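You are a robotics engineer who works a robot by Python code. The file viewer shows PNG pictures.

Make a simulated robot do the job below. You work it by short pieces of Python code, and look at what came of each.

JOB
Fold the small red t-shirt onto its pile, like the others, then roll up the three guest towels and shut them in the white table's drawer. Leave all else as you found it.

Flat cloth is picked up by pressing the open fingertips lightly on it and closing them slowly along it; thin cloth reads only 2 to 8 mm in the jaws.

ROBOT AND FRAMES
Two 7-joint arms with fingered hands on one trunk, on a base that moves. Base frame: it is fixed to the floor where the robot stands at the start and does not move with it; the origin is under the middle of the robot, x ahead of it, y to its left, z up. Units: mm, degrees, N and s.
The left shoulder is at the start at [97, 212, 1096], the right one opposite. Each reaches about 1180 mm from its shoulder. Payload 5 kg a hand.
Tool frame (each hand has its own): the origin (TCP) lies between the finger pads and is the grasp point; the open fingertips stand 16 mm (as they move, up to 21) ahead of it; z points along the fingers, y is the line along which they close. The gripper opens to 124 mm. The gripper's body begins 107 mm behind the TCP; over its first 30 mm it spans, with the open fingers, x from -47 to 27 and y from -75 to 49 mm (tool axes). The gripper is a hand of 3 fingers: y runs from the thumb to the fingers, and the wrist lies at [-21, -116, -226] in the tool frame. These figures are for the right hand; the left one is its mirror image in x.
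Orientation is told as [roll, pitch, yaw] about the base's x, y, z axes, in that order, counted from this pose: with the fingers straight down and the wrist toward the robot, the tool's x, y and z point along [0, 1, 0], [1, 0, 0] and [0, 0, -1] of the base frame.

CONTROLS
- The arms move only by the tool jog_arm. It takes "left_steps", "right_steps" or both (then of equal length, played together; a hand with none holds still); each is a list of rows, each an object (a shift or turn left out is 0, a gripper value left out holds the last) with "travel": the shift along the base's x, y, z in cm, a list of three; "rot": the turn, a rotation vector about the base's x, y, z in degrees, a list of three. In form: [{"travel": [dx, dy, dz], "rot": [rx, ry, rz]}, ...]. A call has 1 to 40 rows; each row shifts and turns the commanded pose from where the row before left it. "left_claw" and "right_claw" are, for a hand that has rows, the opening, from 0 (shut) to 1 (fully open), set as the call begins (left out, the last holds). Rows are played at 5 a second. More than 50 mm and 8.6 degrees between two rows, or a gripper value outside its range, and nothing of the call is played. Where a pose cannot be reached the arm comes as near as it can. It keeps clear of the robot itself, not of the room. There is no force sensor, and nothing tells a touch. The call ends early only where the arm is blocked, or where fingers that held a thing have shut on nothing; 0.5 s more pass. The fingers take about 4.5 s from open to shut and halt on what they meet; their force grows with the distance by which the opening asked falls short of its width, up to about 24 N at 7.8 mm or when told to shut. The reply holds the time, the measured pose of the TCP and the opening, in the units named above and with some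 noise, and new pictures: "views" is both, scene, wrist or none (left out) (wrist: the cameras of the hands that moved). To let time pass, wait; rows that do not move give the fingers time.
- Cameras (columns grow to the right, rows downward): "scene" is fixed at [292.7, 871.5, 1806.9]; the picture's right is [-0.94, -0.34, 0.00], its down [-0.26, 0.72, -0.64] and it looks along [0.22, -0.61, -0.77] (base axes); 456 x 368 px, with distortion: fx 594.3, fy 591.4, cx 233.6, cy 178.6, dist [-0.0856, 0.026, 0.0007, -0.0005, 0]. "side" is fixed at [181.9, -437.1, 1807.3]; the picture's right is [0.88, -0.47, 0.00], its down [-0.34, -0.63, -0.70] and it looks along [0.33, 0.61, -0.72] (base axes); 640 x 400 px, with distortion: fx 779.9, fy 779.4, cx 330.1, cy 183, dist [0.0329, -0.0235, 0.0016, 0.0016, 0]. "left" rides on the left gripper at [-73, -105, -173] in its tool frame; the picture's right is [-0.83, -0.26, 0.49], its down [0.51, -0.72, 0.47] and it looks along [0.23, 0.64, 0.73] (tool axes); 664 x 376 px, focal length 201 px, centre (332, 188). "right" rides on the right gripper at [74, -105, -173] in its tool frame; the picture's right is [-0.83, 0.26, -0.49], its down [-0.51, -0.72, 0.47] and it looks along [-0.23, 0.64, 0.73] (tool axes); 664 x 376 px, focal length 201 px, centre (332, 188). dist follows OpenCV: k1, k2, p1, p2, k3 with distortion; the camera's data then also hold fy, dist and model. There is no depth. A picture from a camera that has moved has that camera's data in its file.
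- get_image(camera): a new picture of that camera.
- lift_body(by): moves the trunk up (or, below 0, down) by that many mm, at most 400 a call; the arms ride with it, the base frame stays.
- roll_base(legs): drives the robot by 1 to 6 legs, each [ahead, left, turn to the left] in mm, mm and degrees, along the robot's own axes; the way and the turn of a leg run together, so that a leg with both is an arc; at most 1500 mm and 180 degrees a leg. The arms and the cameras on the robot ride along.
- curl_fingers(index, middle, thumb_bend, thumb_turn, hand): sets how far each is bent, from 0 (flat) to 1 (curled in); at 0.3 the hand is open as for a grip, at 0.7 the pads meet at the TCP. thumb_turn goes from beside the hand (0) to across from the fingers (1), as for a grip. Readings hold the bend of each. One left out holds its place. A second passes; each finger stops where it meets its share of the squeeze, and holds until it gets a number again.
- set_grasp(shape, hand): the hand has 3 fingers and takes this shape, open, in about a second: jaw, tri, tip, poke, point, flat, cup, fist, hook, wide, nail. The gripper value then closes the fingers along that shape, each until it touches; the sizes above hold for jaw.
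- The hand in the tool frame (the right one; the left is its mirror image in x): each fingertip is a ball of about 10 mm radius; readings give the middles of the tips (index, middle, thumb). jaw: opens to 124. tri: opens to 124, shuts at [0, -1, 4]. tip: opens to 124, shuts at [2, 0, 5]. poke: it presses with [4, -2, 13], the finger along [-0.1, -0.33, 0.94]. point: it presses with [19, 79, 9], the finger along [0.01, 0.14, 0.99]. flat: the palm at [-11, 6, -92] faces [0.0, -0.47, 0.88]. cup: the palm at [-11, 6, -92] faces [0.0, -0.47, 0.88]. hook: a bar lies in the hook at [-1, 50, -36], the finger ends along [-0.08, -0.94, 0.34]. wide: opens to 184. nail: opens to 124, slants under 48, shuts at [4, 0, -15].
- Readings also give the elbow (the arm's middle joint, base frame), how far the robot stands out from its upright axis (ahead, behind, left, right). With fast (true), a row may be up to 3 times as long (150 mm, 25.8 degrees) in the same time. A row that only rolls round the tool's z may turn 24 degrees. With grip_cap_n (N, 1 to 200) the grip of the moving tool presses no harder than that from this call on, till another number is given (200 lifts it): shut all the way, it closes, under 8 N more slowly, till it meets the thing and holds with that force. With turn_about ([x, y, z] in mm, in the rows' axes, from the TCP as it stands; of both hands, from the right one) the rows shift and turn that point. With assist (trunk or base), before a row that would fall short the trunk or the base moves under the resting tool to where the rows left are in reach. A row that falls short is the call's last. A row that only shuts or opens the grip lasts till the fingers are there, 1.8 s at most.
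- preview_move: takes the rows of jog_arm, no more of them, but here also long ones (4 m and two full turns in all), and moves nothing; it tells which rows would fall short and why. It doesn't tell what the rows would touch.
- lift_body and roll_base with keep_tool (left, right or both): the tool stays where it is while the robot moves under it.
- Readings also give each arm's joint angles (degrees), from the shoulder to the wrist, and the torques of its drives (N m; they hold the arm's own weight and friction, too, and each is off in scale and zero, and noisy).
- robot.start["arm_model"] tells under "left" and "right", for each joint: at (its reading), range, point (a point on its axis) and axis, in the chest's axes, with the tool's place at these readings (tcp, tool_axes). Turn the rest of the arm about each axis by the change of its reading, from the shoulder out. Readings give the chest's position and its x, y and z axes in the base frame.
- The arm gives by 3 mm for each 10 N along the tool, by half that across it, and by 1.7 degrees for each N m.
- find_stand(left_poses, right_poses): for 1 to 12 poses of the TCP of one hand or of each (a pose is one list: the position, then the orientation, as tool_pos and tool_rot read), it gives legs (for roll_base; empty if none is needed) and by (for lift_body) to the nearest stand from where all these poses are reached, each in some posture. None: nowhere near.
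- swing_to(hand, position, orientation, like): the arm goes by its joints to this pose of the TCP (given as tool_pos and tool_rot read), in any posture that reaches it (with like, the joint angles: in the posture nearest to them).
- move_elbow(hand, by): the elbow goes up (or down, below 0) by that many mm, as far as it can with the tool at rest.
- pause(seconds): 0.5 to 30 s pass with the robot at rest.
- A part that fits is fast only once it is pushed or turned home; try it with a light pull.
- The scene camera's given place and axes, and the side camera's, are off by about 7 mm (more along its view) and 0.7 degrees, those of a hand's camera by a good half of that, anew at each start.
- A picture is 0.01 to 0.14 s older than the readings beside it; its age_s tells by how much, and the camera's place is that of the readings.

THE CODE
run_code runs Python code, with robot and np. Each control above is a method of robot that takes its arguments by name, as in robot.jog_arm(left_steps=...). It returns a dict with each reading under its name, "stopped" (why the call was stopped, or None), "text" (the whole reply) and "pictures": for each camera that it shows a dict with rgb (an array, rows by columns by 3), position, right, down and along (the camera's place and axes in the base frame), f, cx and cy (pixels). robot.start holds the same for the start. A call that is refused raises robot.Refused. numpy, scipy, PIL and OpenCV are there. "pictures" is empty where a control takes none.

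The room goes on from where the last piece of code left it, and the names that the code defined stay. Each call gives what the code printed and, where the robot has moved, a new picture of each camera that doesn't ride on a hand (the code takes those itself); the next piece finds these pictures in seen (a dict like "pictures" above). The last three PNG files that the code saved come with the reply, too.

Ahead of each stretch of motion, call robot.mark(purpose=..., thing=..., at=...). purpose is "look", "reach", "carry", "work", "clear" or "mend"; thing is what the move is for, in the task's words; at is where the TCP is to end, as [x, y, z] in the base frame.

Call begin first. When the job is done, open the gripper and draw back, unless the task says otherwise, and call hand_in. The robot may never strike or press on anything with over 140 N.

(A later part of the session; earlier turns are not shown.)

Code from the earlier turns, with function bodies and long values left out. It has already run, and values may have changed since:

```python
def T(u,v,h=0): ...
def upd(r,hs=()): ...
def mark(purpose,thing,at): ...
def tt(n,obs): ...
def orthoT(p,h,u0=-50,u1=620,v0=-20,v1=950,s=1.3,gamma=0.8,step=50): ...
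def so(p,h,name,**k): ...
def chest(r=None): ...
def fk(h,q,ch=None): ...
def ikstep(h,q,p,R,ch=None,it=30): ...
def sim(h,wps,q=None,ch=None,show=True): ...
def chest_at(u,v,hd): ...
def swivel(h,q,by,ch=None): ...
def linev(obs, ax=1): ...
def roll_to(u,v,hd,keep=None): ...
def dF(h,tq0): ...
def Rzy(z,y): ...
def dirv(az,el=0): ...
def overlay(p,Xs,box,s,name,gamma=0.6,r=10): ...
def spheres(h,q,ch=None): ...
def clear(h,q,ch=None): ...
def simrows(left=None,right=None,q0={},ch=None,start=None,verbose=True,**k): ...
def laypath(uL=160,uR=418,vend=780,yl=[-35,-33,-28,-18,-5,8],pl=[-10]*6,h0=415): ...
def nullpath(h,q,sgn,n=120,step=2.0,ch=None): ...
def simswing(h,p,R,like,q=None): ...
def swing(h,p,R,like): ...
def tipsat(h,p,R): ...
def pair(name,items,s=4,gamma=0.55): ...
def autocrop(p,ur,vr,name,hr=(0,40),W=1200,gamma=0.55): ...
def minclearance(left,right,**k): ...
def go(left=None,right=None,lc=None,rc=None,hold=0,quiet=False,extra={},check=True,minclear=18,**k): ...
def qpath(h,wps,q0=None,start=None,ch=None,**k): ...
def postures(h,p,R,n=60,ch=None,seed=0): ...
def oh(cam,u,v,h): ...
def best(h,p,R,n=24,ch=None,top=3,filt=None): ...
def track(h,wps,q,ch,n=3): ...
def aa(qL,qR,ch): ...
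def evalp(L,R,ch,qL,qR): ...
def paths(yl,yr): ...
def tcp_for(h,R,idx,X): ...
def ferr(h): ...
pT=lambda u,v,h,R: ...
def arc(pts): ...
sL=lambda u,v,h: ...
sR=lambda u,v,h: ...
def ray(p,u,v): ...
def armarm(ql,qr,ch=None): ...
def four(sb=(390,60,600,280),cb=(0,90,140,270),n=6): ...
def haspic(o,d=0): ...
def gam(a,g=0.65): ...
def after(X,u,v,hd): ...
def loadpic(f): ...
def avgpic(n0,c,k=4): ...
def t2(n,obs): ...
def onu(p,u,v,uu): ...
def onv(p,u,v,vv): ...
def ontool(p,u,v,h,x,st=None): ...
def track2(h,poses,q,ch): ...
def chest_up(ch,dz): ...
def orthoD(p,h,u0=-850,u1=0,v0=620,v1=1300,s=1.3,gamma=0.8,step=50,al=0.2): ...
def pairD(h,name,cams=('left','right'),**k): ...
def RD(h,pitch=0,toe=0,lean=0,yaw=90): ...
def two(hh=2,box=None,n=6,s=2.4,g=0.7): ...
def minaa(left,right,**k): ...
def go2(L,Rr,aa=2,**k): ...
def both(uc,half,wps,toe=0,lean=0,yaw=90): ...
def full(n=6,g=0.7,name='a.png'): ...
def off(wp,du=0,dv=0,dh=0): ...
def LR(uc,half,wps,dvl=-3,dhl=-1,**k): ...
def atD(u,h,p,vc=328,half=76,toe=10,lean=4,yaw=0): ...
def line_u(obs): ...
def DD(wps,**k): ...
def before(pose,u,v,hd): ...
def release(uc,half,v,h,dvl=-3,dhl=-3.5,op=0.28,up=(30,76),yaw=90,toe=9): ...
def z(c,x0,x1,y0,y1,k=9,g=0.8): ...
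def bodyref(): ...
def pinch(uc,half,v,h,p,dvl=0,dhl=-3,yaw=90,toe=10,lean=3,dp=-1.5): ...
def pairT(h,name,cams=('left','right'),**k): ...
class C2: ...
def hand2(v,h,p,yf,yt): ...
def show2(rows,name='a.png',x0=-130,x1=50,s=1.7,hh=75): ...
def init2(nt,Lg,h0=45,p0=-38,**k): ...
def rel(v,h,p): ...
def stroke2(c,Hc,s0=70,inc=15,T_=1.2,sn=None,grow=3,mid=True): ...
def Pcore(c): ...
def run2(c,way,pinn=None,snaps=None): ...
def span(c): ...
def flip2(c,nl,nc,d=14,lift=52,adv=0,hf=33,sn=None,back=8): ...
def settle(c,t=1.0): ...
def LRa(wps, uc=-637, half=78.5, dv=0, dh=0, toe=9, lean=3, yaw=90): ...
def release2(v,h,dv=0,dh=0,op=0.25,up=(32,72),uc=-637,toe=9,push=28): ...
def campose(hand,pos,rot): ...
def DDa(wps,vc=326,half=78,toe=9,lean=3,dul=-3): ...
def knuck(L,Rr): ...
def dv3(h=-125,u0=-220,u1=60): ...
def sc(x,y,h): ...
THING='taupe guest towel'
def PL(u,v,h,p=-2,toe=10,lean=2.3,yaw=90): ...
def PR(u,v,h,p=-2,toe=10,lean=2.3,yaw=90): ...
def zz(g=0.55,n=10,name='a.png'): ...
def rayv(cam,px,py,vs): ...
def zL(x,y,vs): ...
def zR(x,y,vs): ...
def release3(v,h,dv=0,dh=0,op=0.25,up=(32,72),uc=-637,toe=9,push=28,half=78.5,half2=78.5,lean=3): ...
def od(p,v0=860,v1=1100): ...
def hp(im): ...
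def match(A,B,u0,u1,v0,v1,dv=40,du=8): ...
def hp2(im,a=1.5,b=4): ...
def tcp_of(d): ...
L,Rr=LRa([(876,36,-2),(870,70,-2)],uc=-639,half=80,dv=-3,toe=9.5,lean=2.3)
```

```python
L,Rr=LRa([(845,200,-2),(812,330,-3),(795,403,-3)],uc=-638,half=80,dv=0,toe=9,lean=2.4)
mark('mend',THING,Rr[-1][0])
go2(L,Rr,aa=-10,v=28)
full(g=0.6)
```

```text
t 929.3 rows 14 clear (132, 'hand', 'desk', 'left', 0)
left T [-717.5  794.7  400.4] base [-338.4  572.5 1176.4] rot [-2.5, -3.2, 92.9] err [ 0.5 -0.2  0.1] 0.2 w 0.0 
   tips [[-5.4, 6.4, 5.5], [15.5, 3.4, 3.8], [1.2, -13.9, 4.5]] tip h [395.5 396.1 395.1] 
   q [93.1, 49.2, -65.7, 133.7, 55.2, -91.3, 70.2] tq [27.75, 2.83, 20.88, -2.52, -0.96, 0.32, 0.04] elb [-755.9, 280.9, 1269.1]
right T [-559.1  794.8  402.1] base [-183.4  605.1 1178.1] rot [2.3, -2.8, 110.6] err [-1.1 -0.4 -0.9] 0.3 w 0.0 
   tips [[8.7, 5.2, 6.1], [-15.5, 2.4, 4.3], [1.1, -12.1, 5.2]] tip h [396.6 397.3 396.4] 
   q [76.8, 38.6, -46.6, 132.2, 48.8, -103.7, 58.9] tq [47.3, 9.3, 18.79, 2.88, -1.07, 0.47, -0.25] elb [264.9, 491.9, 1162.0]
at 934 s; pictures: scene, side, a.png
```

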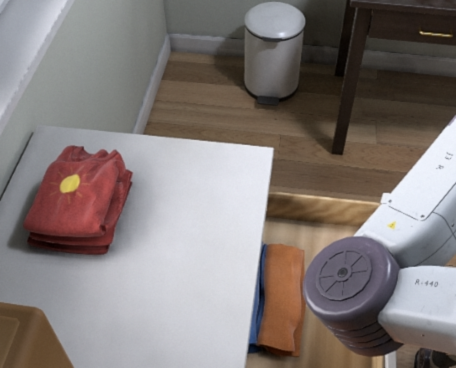

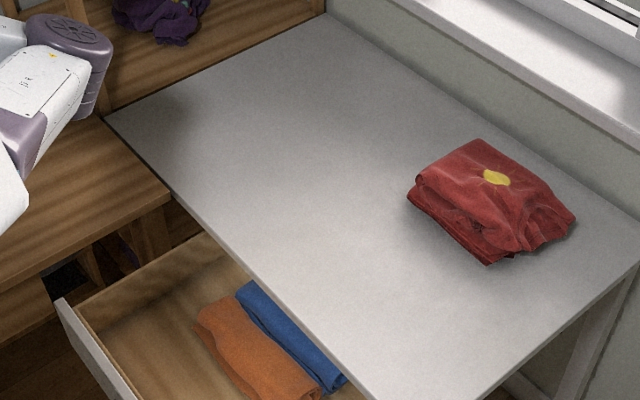

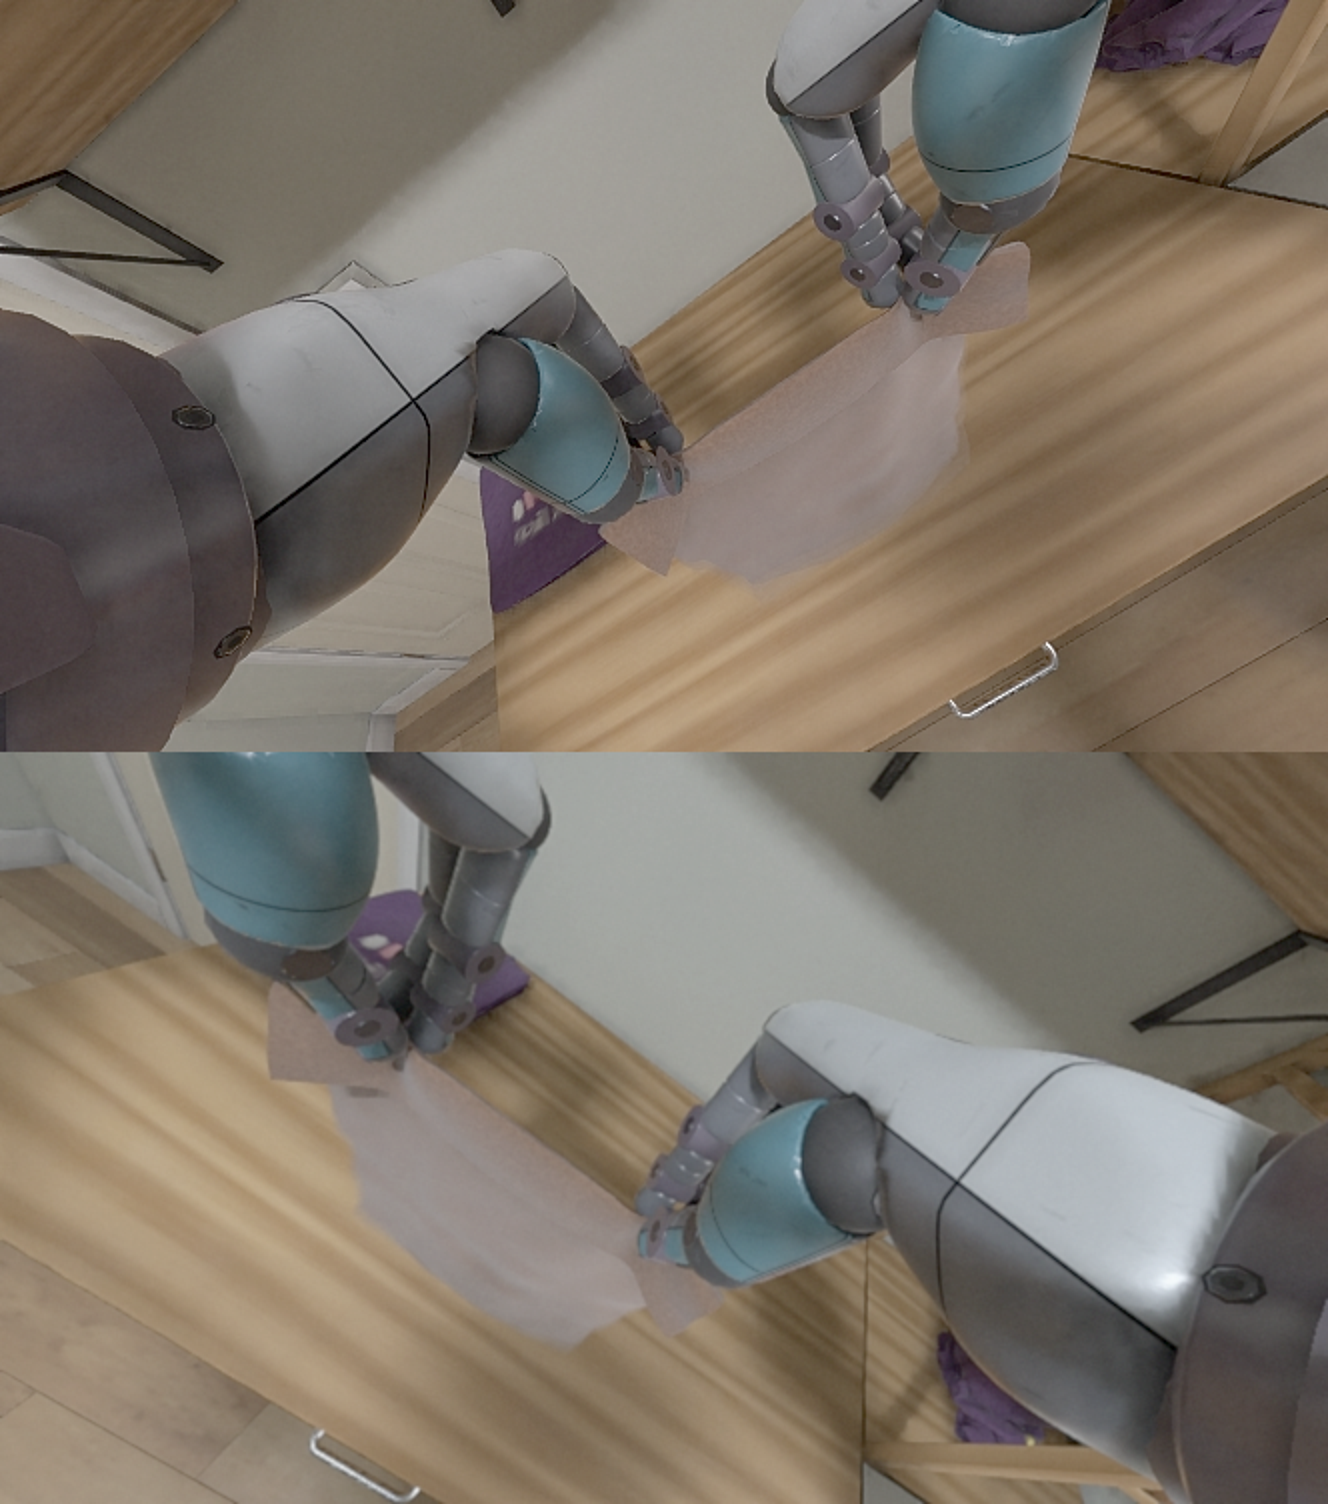

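```python
L,Rr=LRa([(812,372,-3),(950,224,-6),(1075,96,-14),(1094,70,-26),(1106,50,-38)],uc=-638,half=80,toe=7.5,lean=2.5)
mark('work',THING,Rr[-1][0])
go2(L,Rr,aa=-10,v=24)
zz()
pairD(8,'b.png',u0=-810,u1=-460,v0=950,v1=1200,s=2.2,gamma=0.55)
```

```text
t 940.8 rows 23 clear (81, 'fore', 'desk', 'right', 22)
left T [-717.8 1105.6   48.1] base [-402.5  876.7  824.1] rot [-2.6, -37.9, 94.4] err [ 0.3 -0.4  0.8] 0.1 w 0.0 
   tips [[-5.4, 6.4, 5.5], [16.2, 2.9, 3.8], [0.9, -12.2, 2.6]] tip h [47.9 46.3 38.5] 
   q [59.0, 31.2, -65.6, 80.7, -26.3, -35.1, 88.0] tq [33.59, 4.39, 19.21, 11.76, -0.49, 0.1, 0.13] elb [-631.0, 271.1, 1027.9]
right T [-558.9 1105.9   49.1] base [-247.   909.6  825.1] rot [2.4, -37.9, 109.6] err [-0.8 -0.3 -0.9] 0.2 w 0.0 
   tips [[8.7, 5.2, 6.1], [-14.6, 2.9, 4.3], [1.1, -12.1, 5.2]] tip h [47.8 47.  37.6] 
   q [49.3, 22.6, -46.8, 79.1, -21.0, -28.6, 64.5] tq [51.93, 6.82, 14.85, 18.01, -0.53, 0.74, -0.26] elb [164.0, 385.0, 965.9]
at 941 s; pictures: scene, side, a.png, b.png
```

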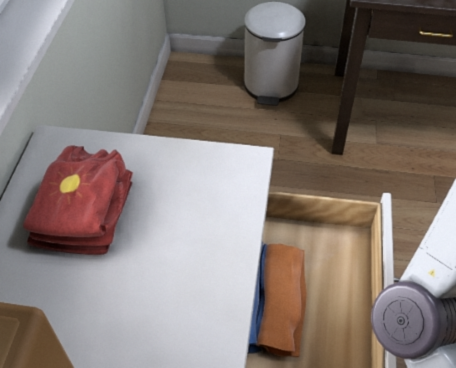

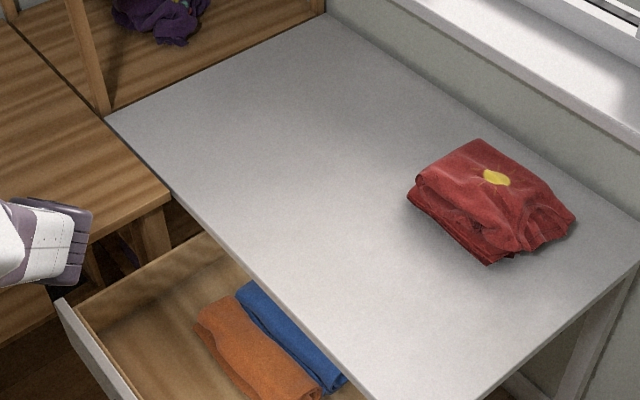

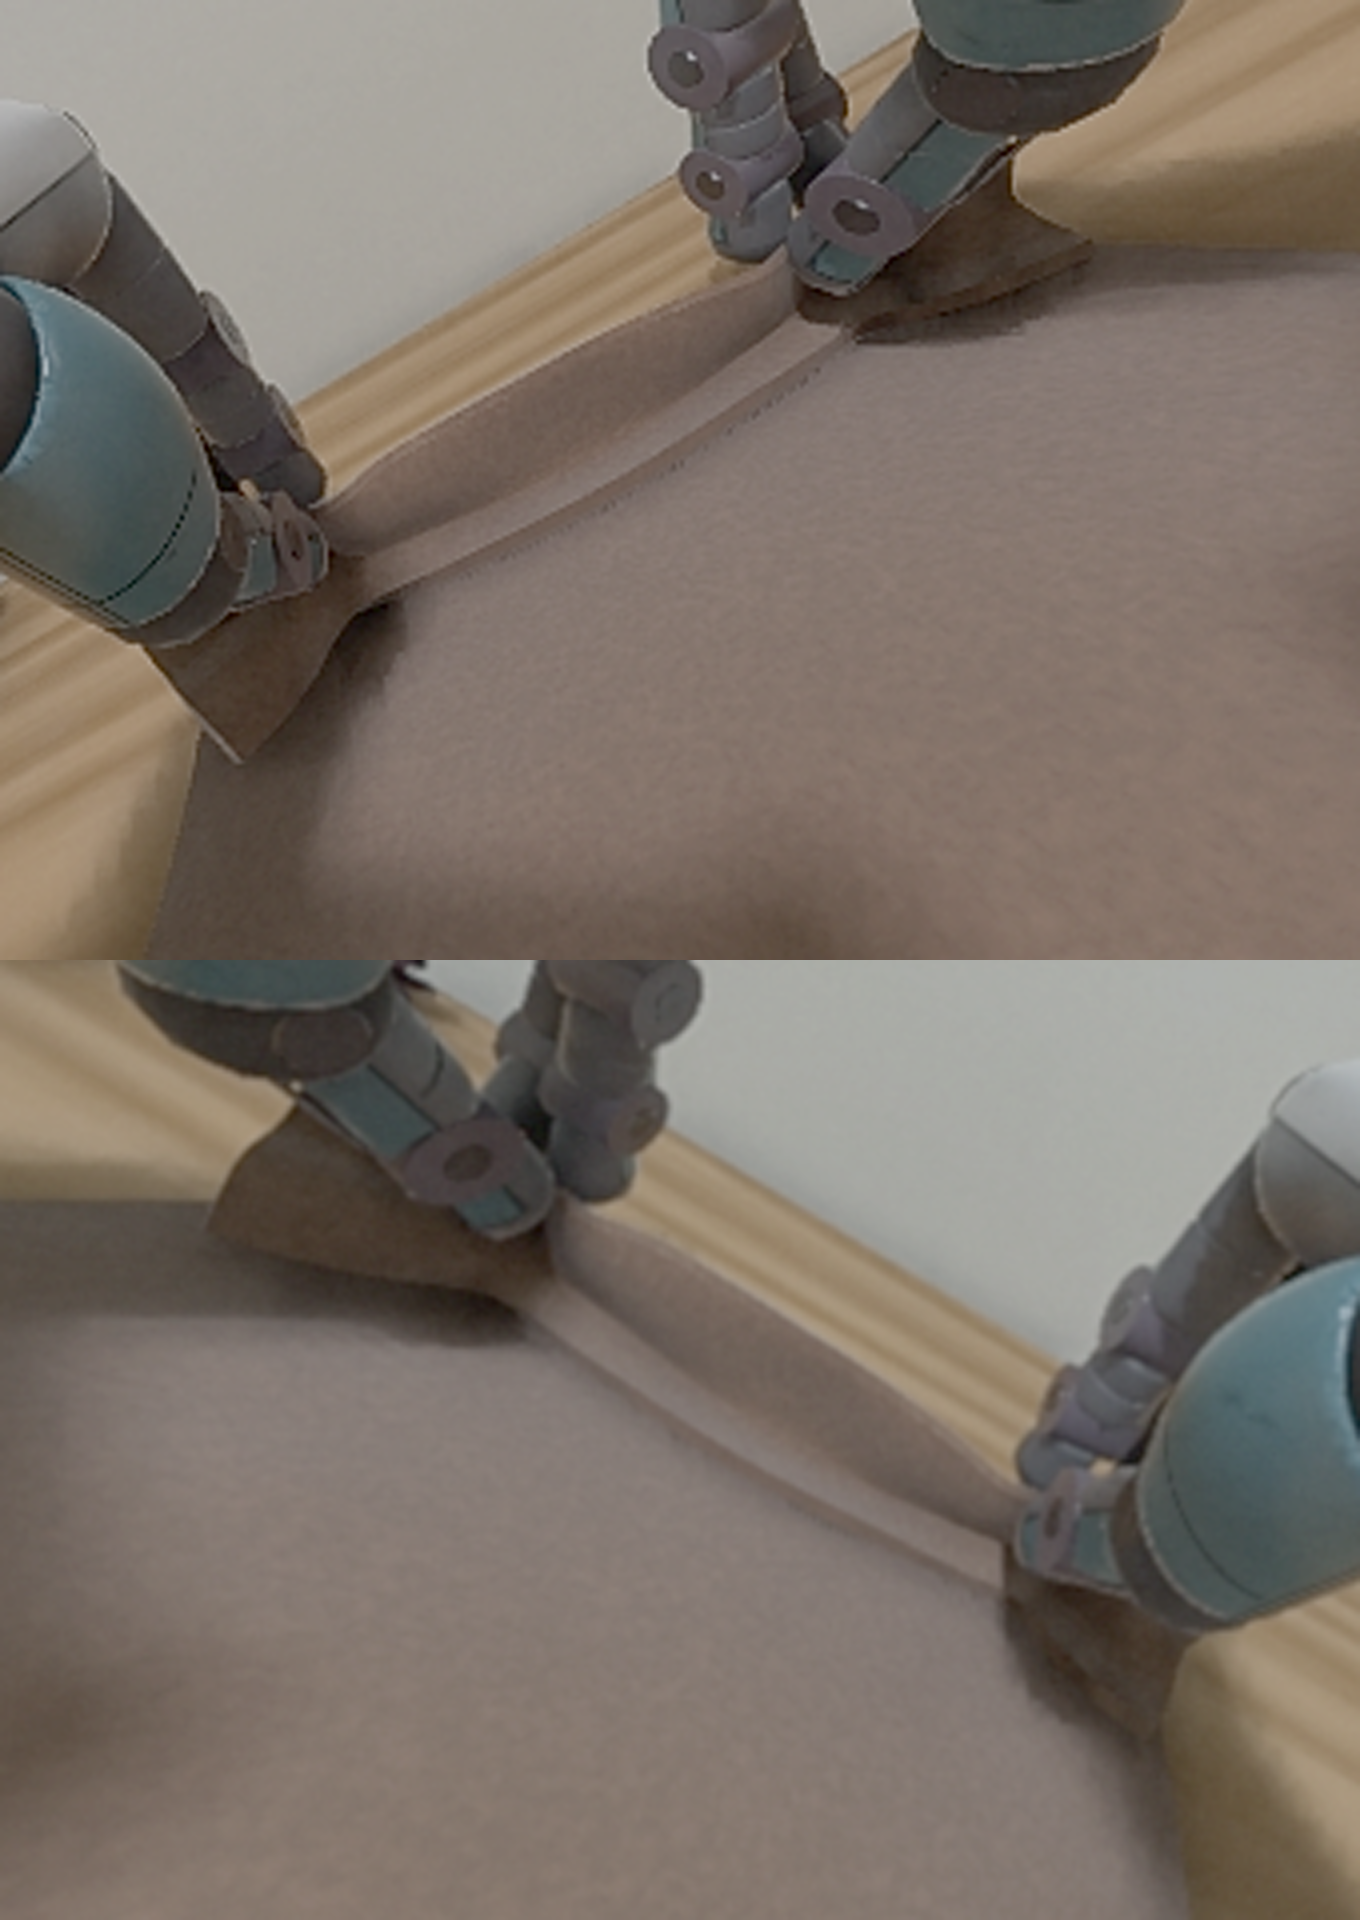

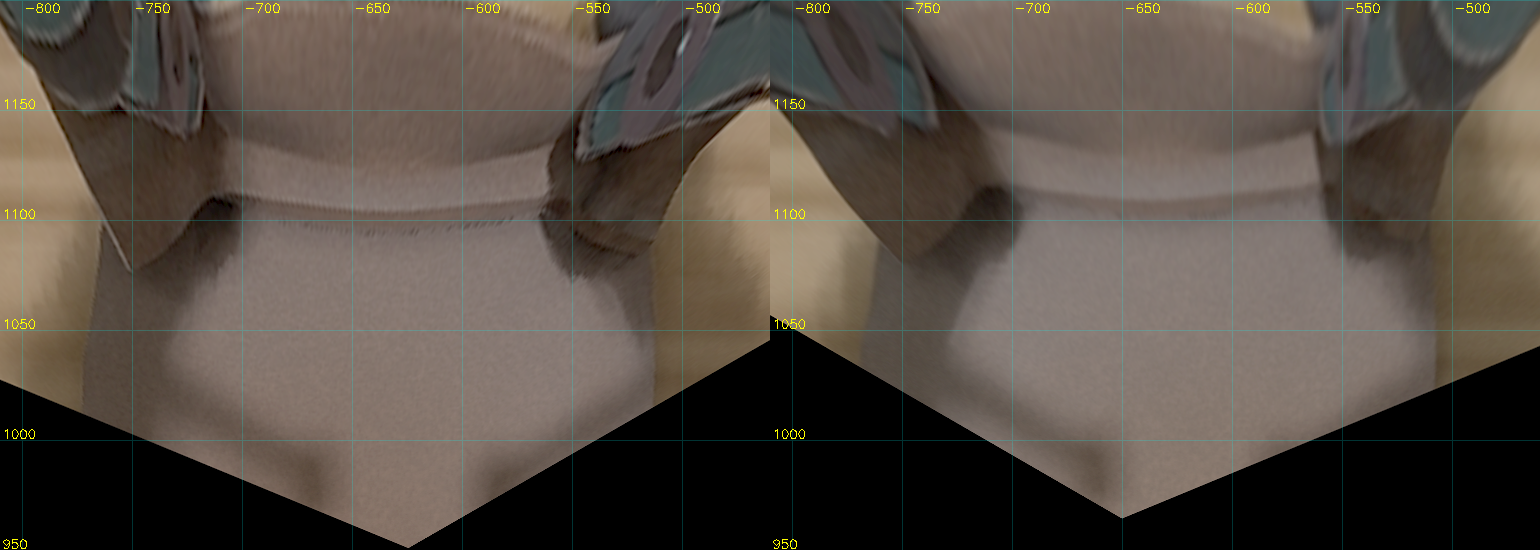

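```python
v0=1106
L,Rr=LRa([(v0-8,55,-38),(v0-22,56,-38),(v0-36,52,-38)],uc=-638,half=80,toe=7.5,lean=2.5)
mark('work',THING,T(-558,v0-72,39.5))
go2(L,Rr,aa=-10,v=9)
zz()
pairD(8,'b.png',u0=-810,u1=-460,v0=950,v1=1200,s=2.2,gamma=0.55)
```

```text
t 942.6 rows 6 clear (78, 'fore', 'desk', 'right', 5)
left T [-717.4 1069.2   50.4] base [-394.6  841.2  826.4] rot [-2.6, -37.9, 94.4] err [ 0.8 -0.6  1.1] 0.1 w 0.0 
   tips [[-5.4, 6.4, 5.5], [16.2, 2.9, 3.8], [0.9, -12.2, 2.6]] tip h [50.2 48.6 40.8] 
   q [56.1, 33.6, -64.8, 87.1, -26.7, -38.4, 87.0] tq [31.03, 4.89, 20.01, 12.56, -0.77, 0.18, 0.18] elb [-645.2, 245.9, 1020.9]
right T [-559.3 1070.2   51.6] base [-240.1  874.6  827.6] rot [2.4, -37.9, 109.6] err [-1.3 -0.  -0.4] 0.2 w 0.0 
   tips [[8.7, 5.2, 6.1], [-14.6, 2.9, 4.3], [1.1, -12.1, 5.2]] tip h [50.3 49.5 40.1] 
   q [45.7, 24.6, -46.0, 85.7, -21.4, -31.5, 63.9] tq [48.16, 7.73, 14.83, 18.33, -0.66, 0.83, -0.38] elb [184.9, 362.0, 955.0]
at 943 s; pictures: scene, side, a.png, b.png
```

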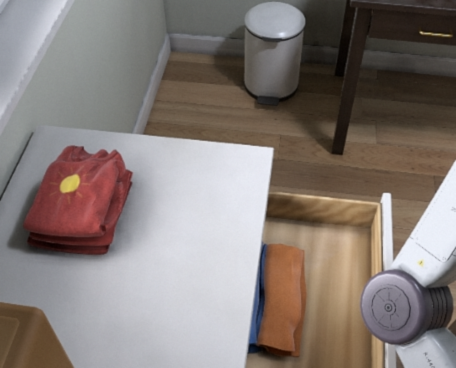

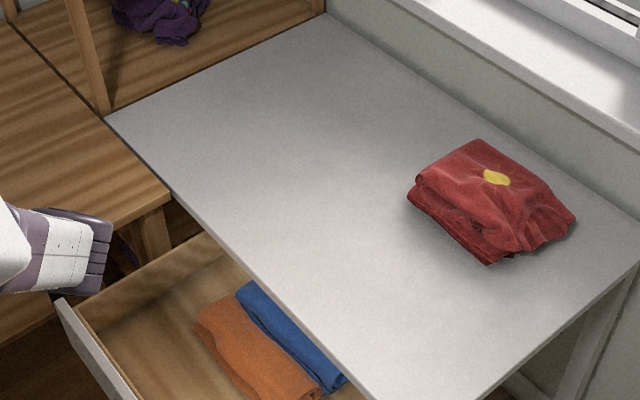

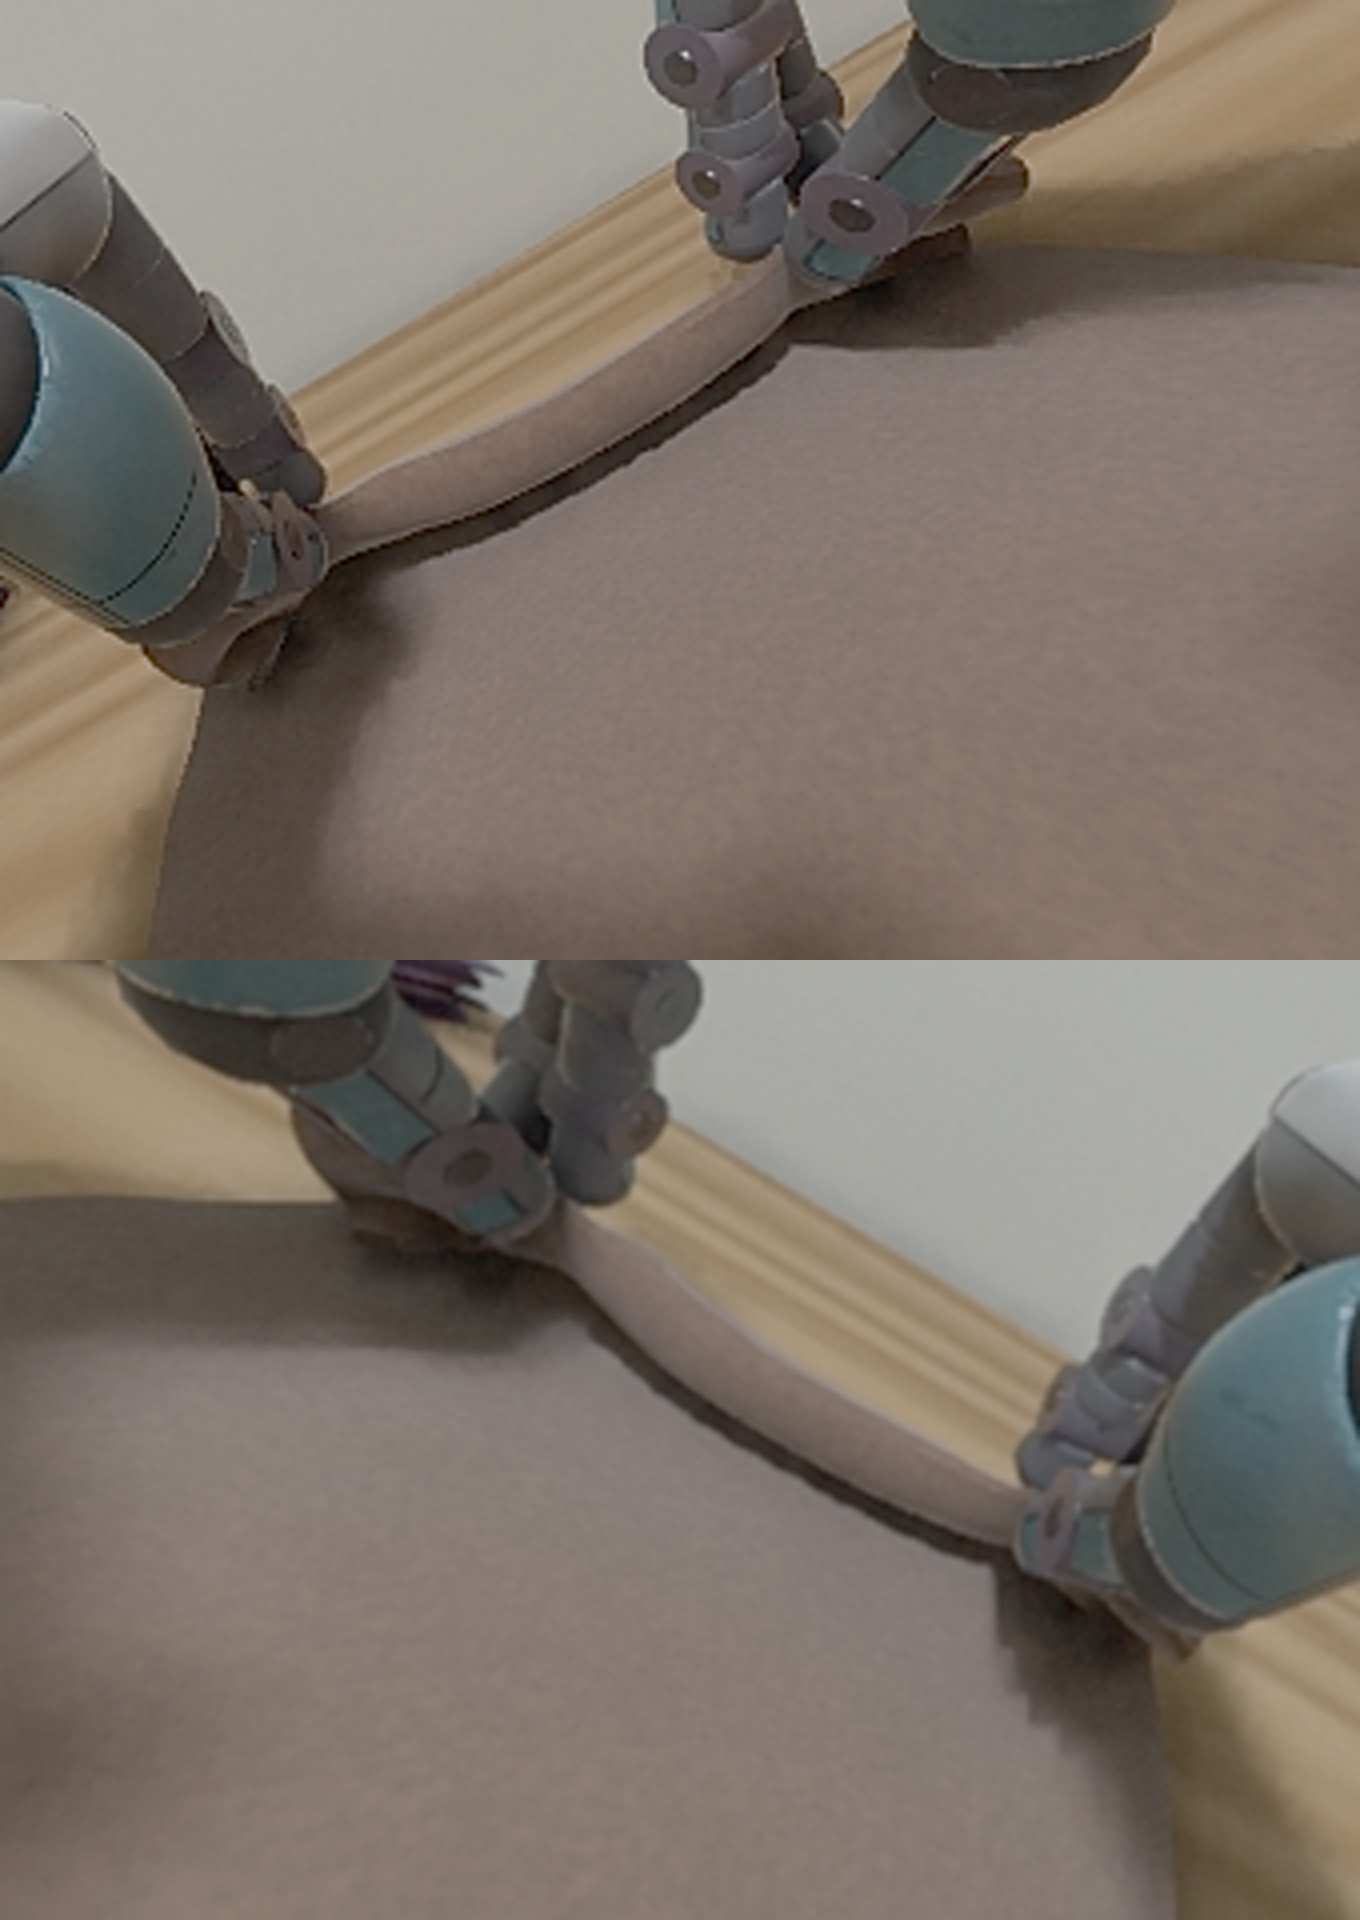

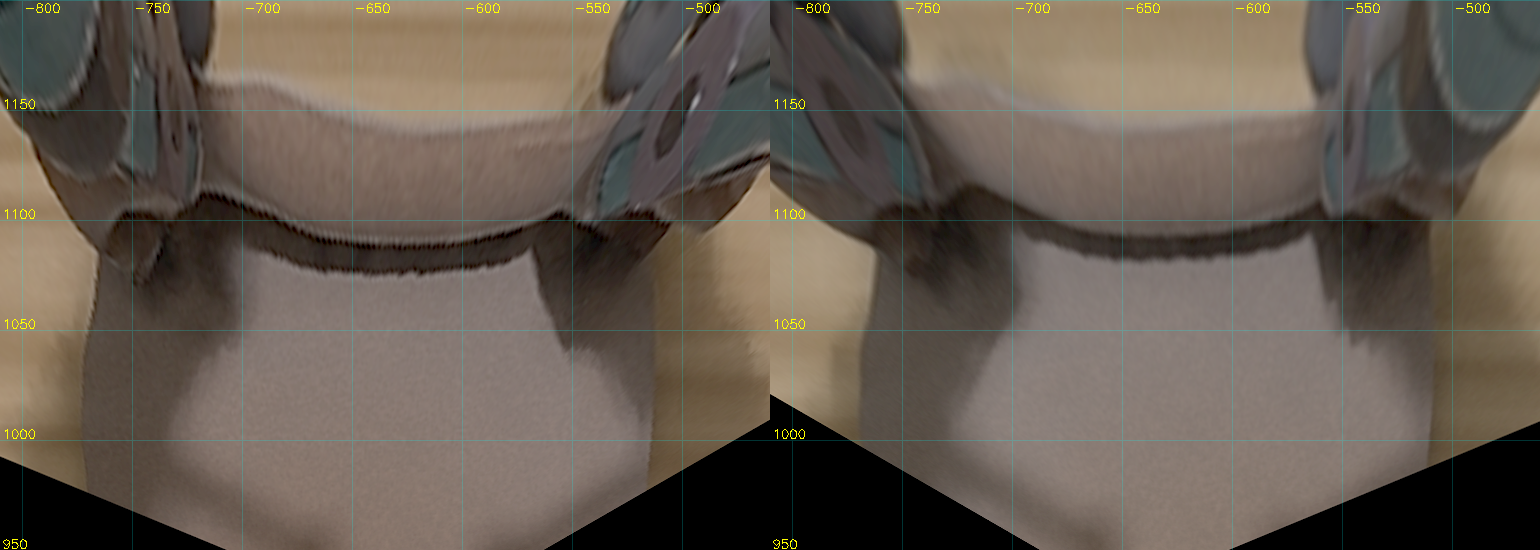

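```python
L,Rr=LRa([(v0-47,48.5,-38),(v0-59,44,-36),(v0-71,39.5,-33)],uc=-638,half=80,toe=7.5,lean=2.5)
go2(L,Rr,aa=-10,v=9)
zz()
pairD(8,'b.png',u0=-810,u1=-460,v0=930,v1=1180,s=2.2,gamma=0.55)
```

```text
t 944.4 rows 6 clear (75, 'fore', 'desk', 'right', 1)
left T [-717.6 1033.8   37.5] base [-387.6  806.5  813.5] rot [-2.7, -32.8, 94.4] err [ 0.6 -1.1  0.7] 0.3 w 0.0 
   tips [[-5.4, 6.4, 5.5], [16.2, 2.9, 3.8], [0.9, -12.2, 2.6]] tip h [36.6 35.2 28.7] 
   q [56.4, 36.1, -67.6, 91.8, -19.1, -42.4, 83.4] tq [30.78, 5.29, 20.03, 11.64, -0.68, 0.33, 0.11] elb [-660.1, 236.9, 1030.0]
right T [-559.3 1034.7   39.1] base [-232.8  839.8  815.1] rot [2.4, -32.8, 109.5] err [-1.2 -0.6 -0.4] 0.2 w 0.0 
   tips [[8.7, 5.2, 6.1], [-14.6, 2.9, 4.3], [1.1, -12.1, 5.2]] tip h [37.1 36.5 28.2] 
   q [45.6, 27.7, -49.4, 90.5, -14.8, -37.4, 61.8] tq [46.11, 10.26, 15.81, 17.66, -0.73, 0.86, -0.21] elb [209.0, 359.9, 963.0]
at 944 s; pictures: scene, side, a.png, b.png
```

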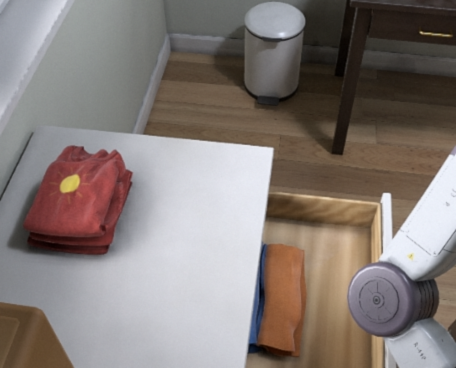

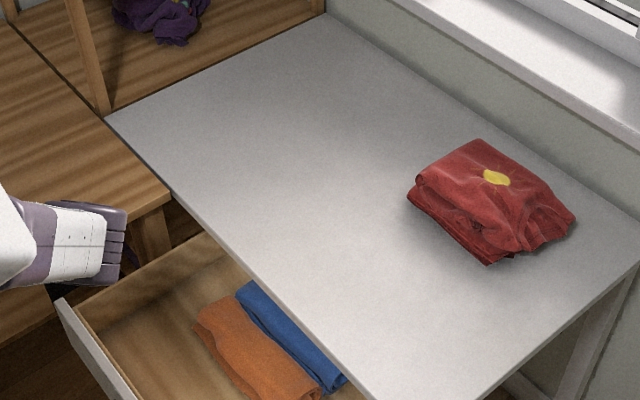

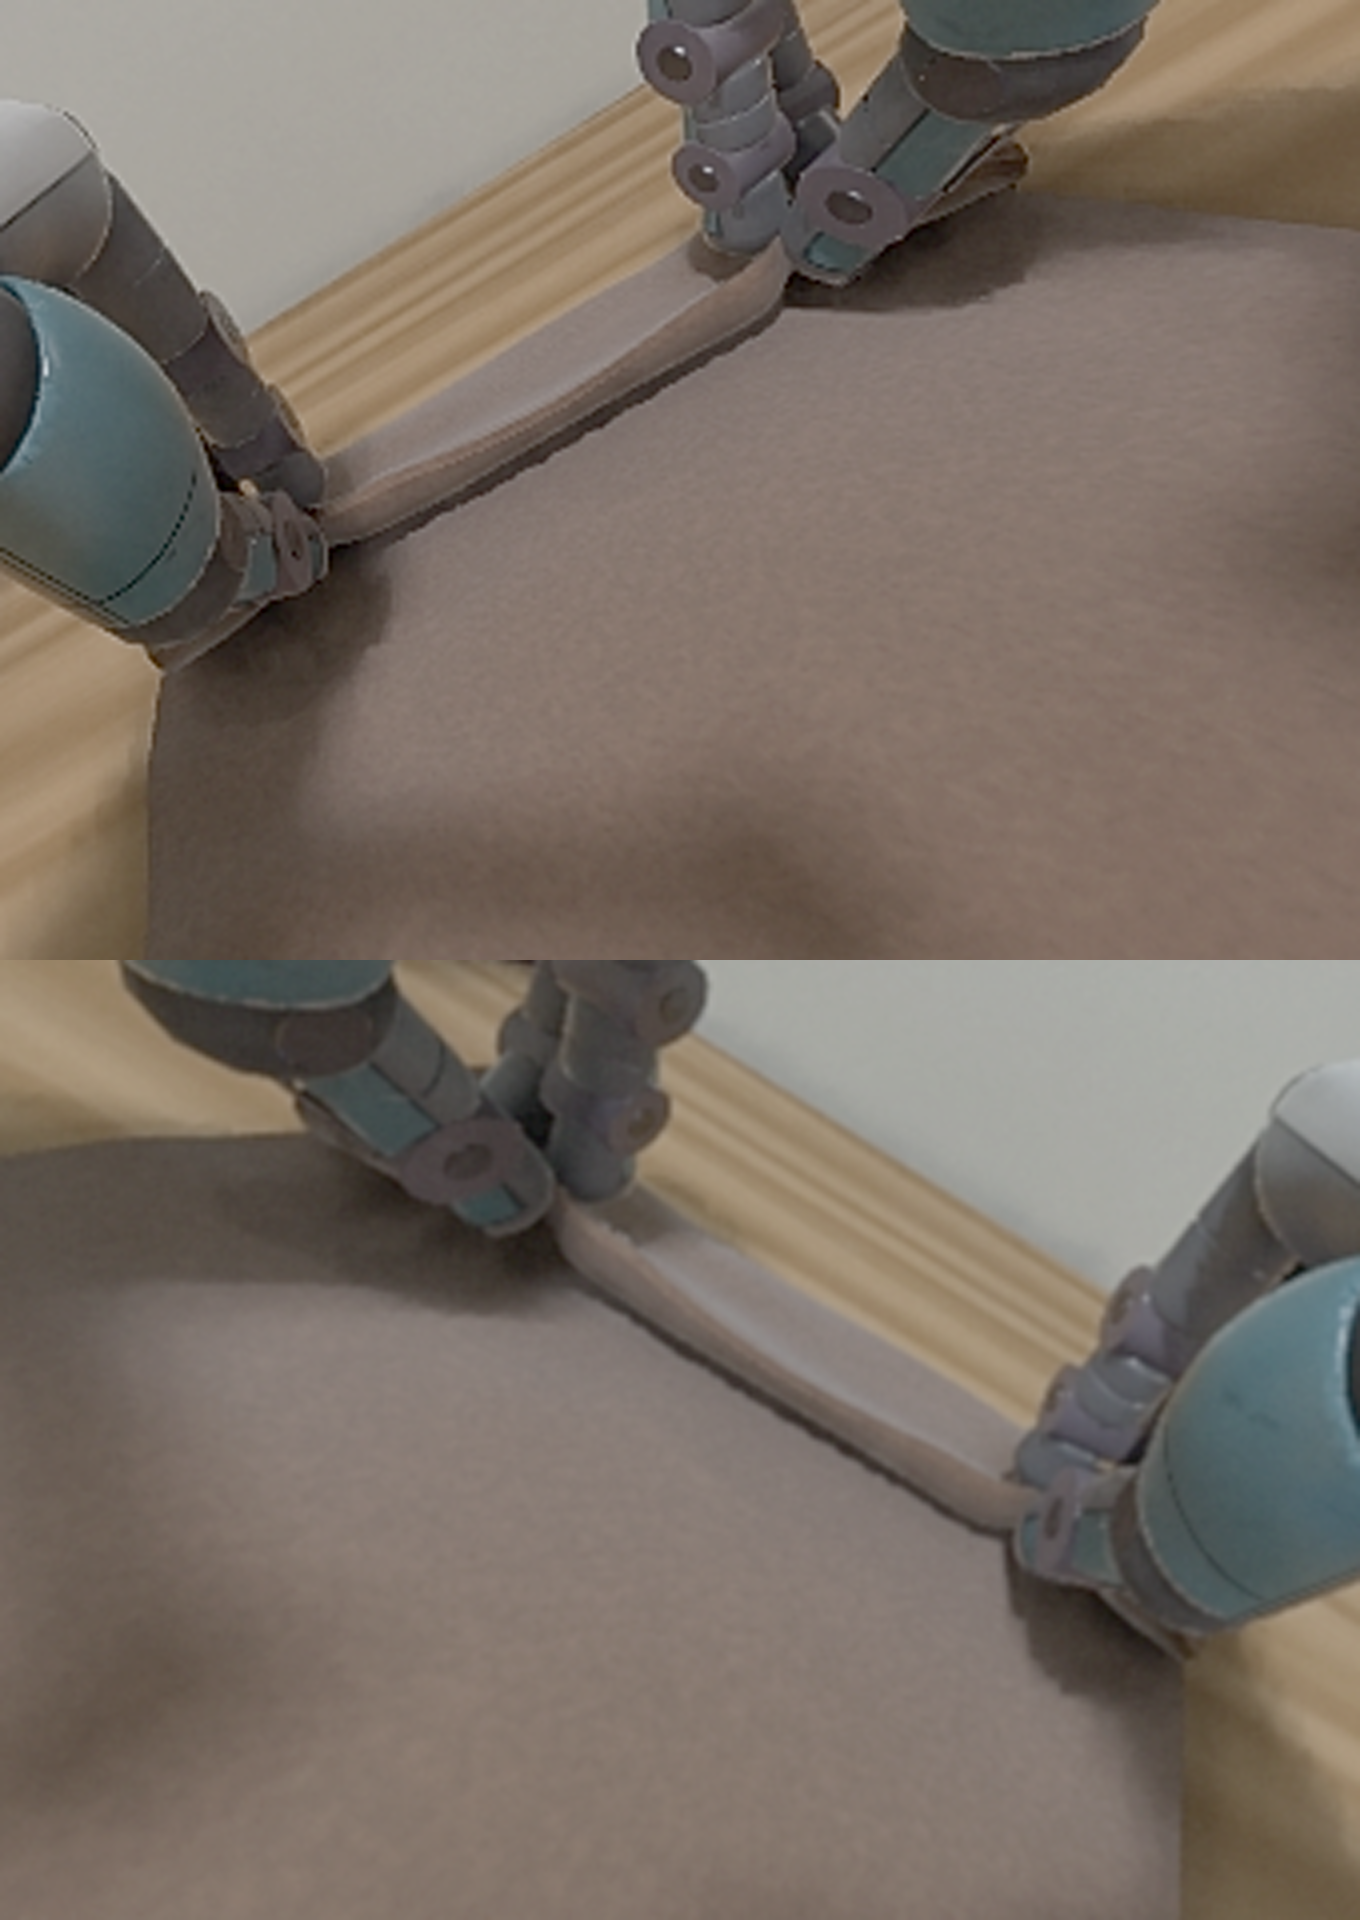

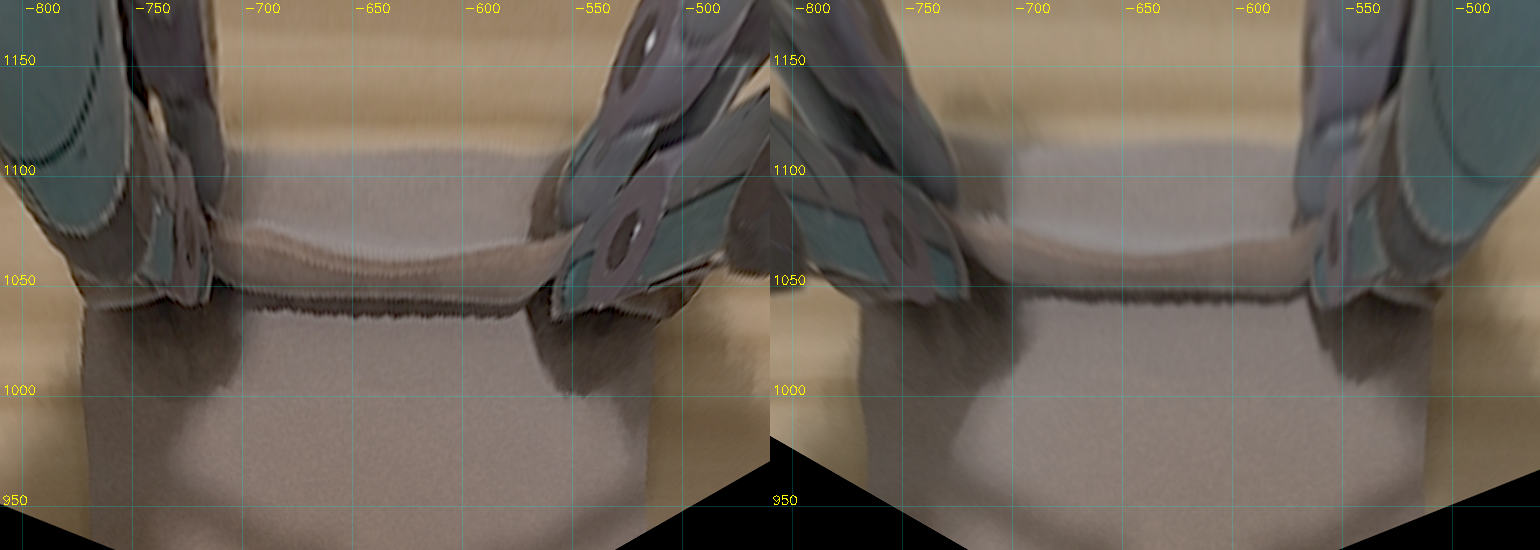

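```python
release3(1035,37.5,op=0.27,push=28,half=80,half2=78.5,toe=7.5,up=(25,70),uc=-639)
zz()
pairD(16,'b.png',u0=-810,u1=-460,v0=900,v1=1150,s=2.2,gamma=0.55)
```

```text
t 947.8 rows 6 clear (94, 'hand', 'desk', 'left', 0)
left T [-717.4 1032.    68.5] base [-387.   804.7  844.5] rot [-3.0, 6.9, 92.4] err [ 0.1 -0.   1.2] 0.1 w 35.3 
   tips [[-7.9, 26.2, 5.7], [14.9, 27.0, 5.0], [0.4, -27.6, 2.2]] tip h [60.1 59.5 69.6] 
   q [78.6, 32.6, -77.0, 81.7, 47.9, -59.8, 46.8] tq [37.86, 2.32, 23.09, 6.31, -0.19, 1.08, 0.09] elb [-653.0, 346.1, 1142.1]
right T [-561.2 1031.9   68.7] base [-234.1  836.7  844.7] rot [3.1, 7.1, 111.4] err [-0.7 -0.2 -1.3] 0.1 w 34.1 
   tips [[8.5, 27.5, 5.0], [-14.4, 25.6, 4.5], [0.1, -28.2, 4.2]] tip h [60.8 60.3 68. ] 
   q [68.1, 25.7, -58.6, 79.7, 39.8, -67.7, 35.7] tq [60.04, 6.54, 19.26, 13.09, -0.31, 1.04, -0.2] elb [166.9, 481.9, 1070.1]
at 948 s; pictures: scene, side, a.png, b.png
```

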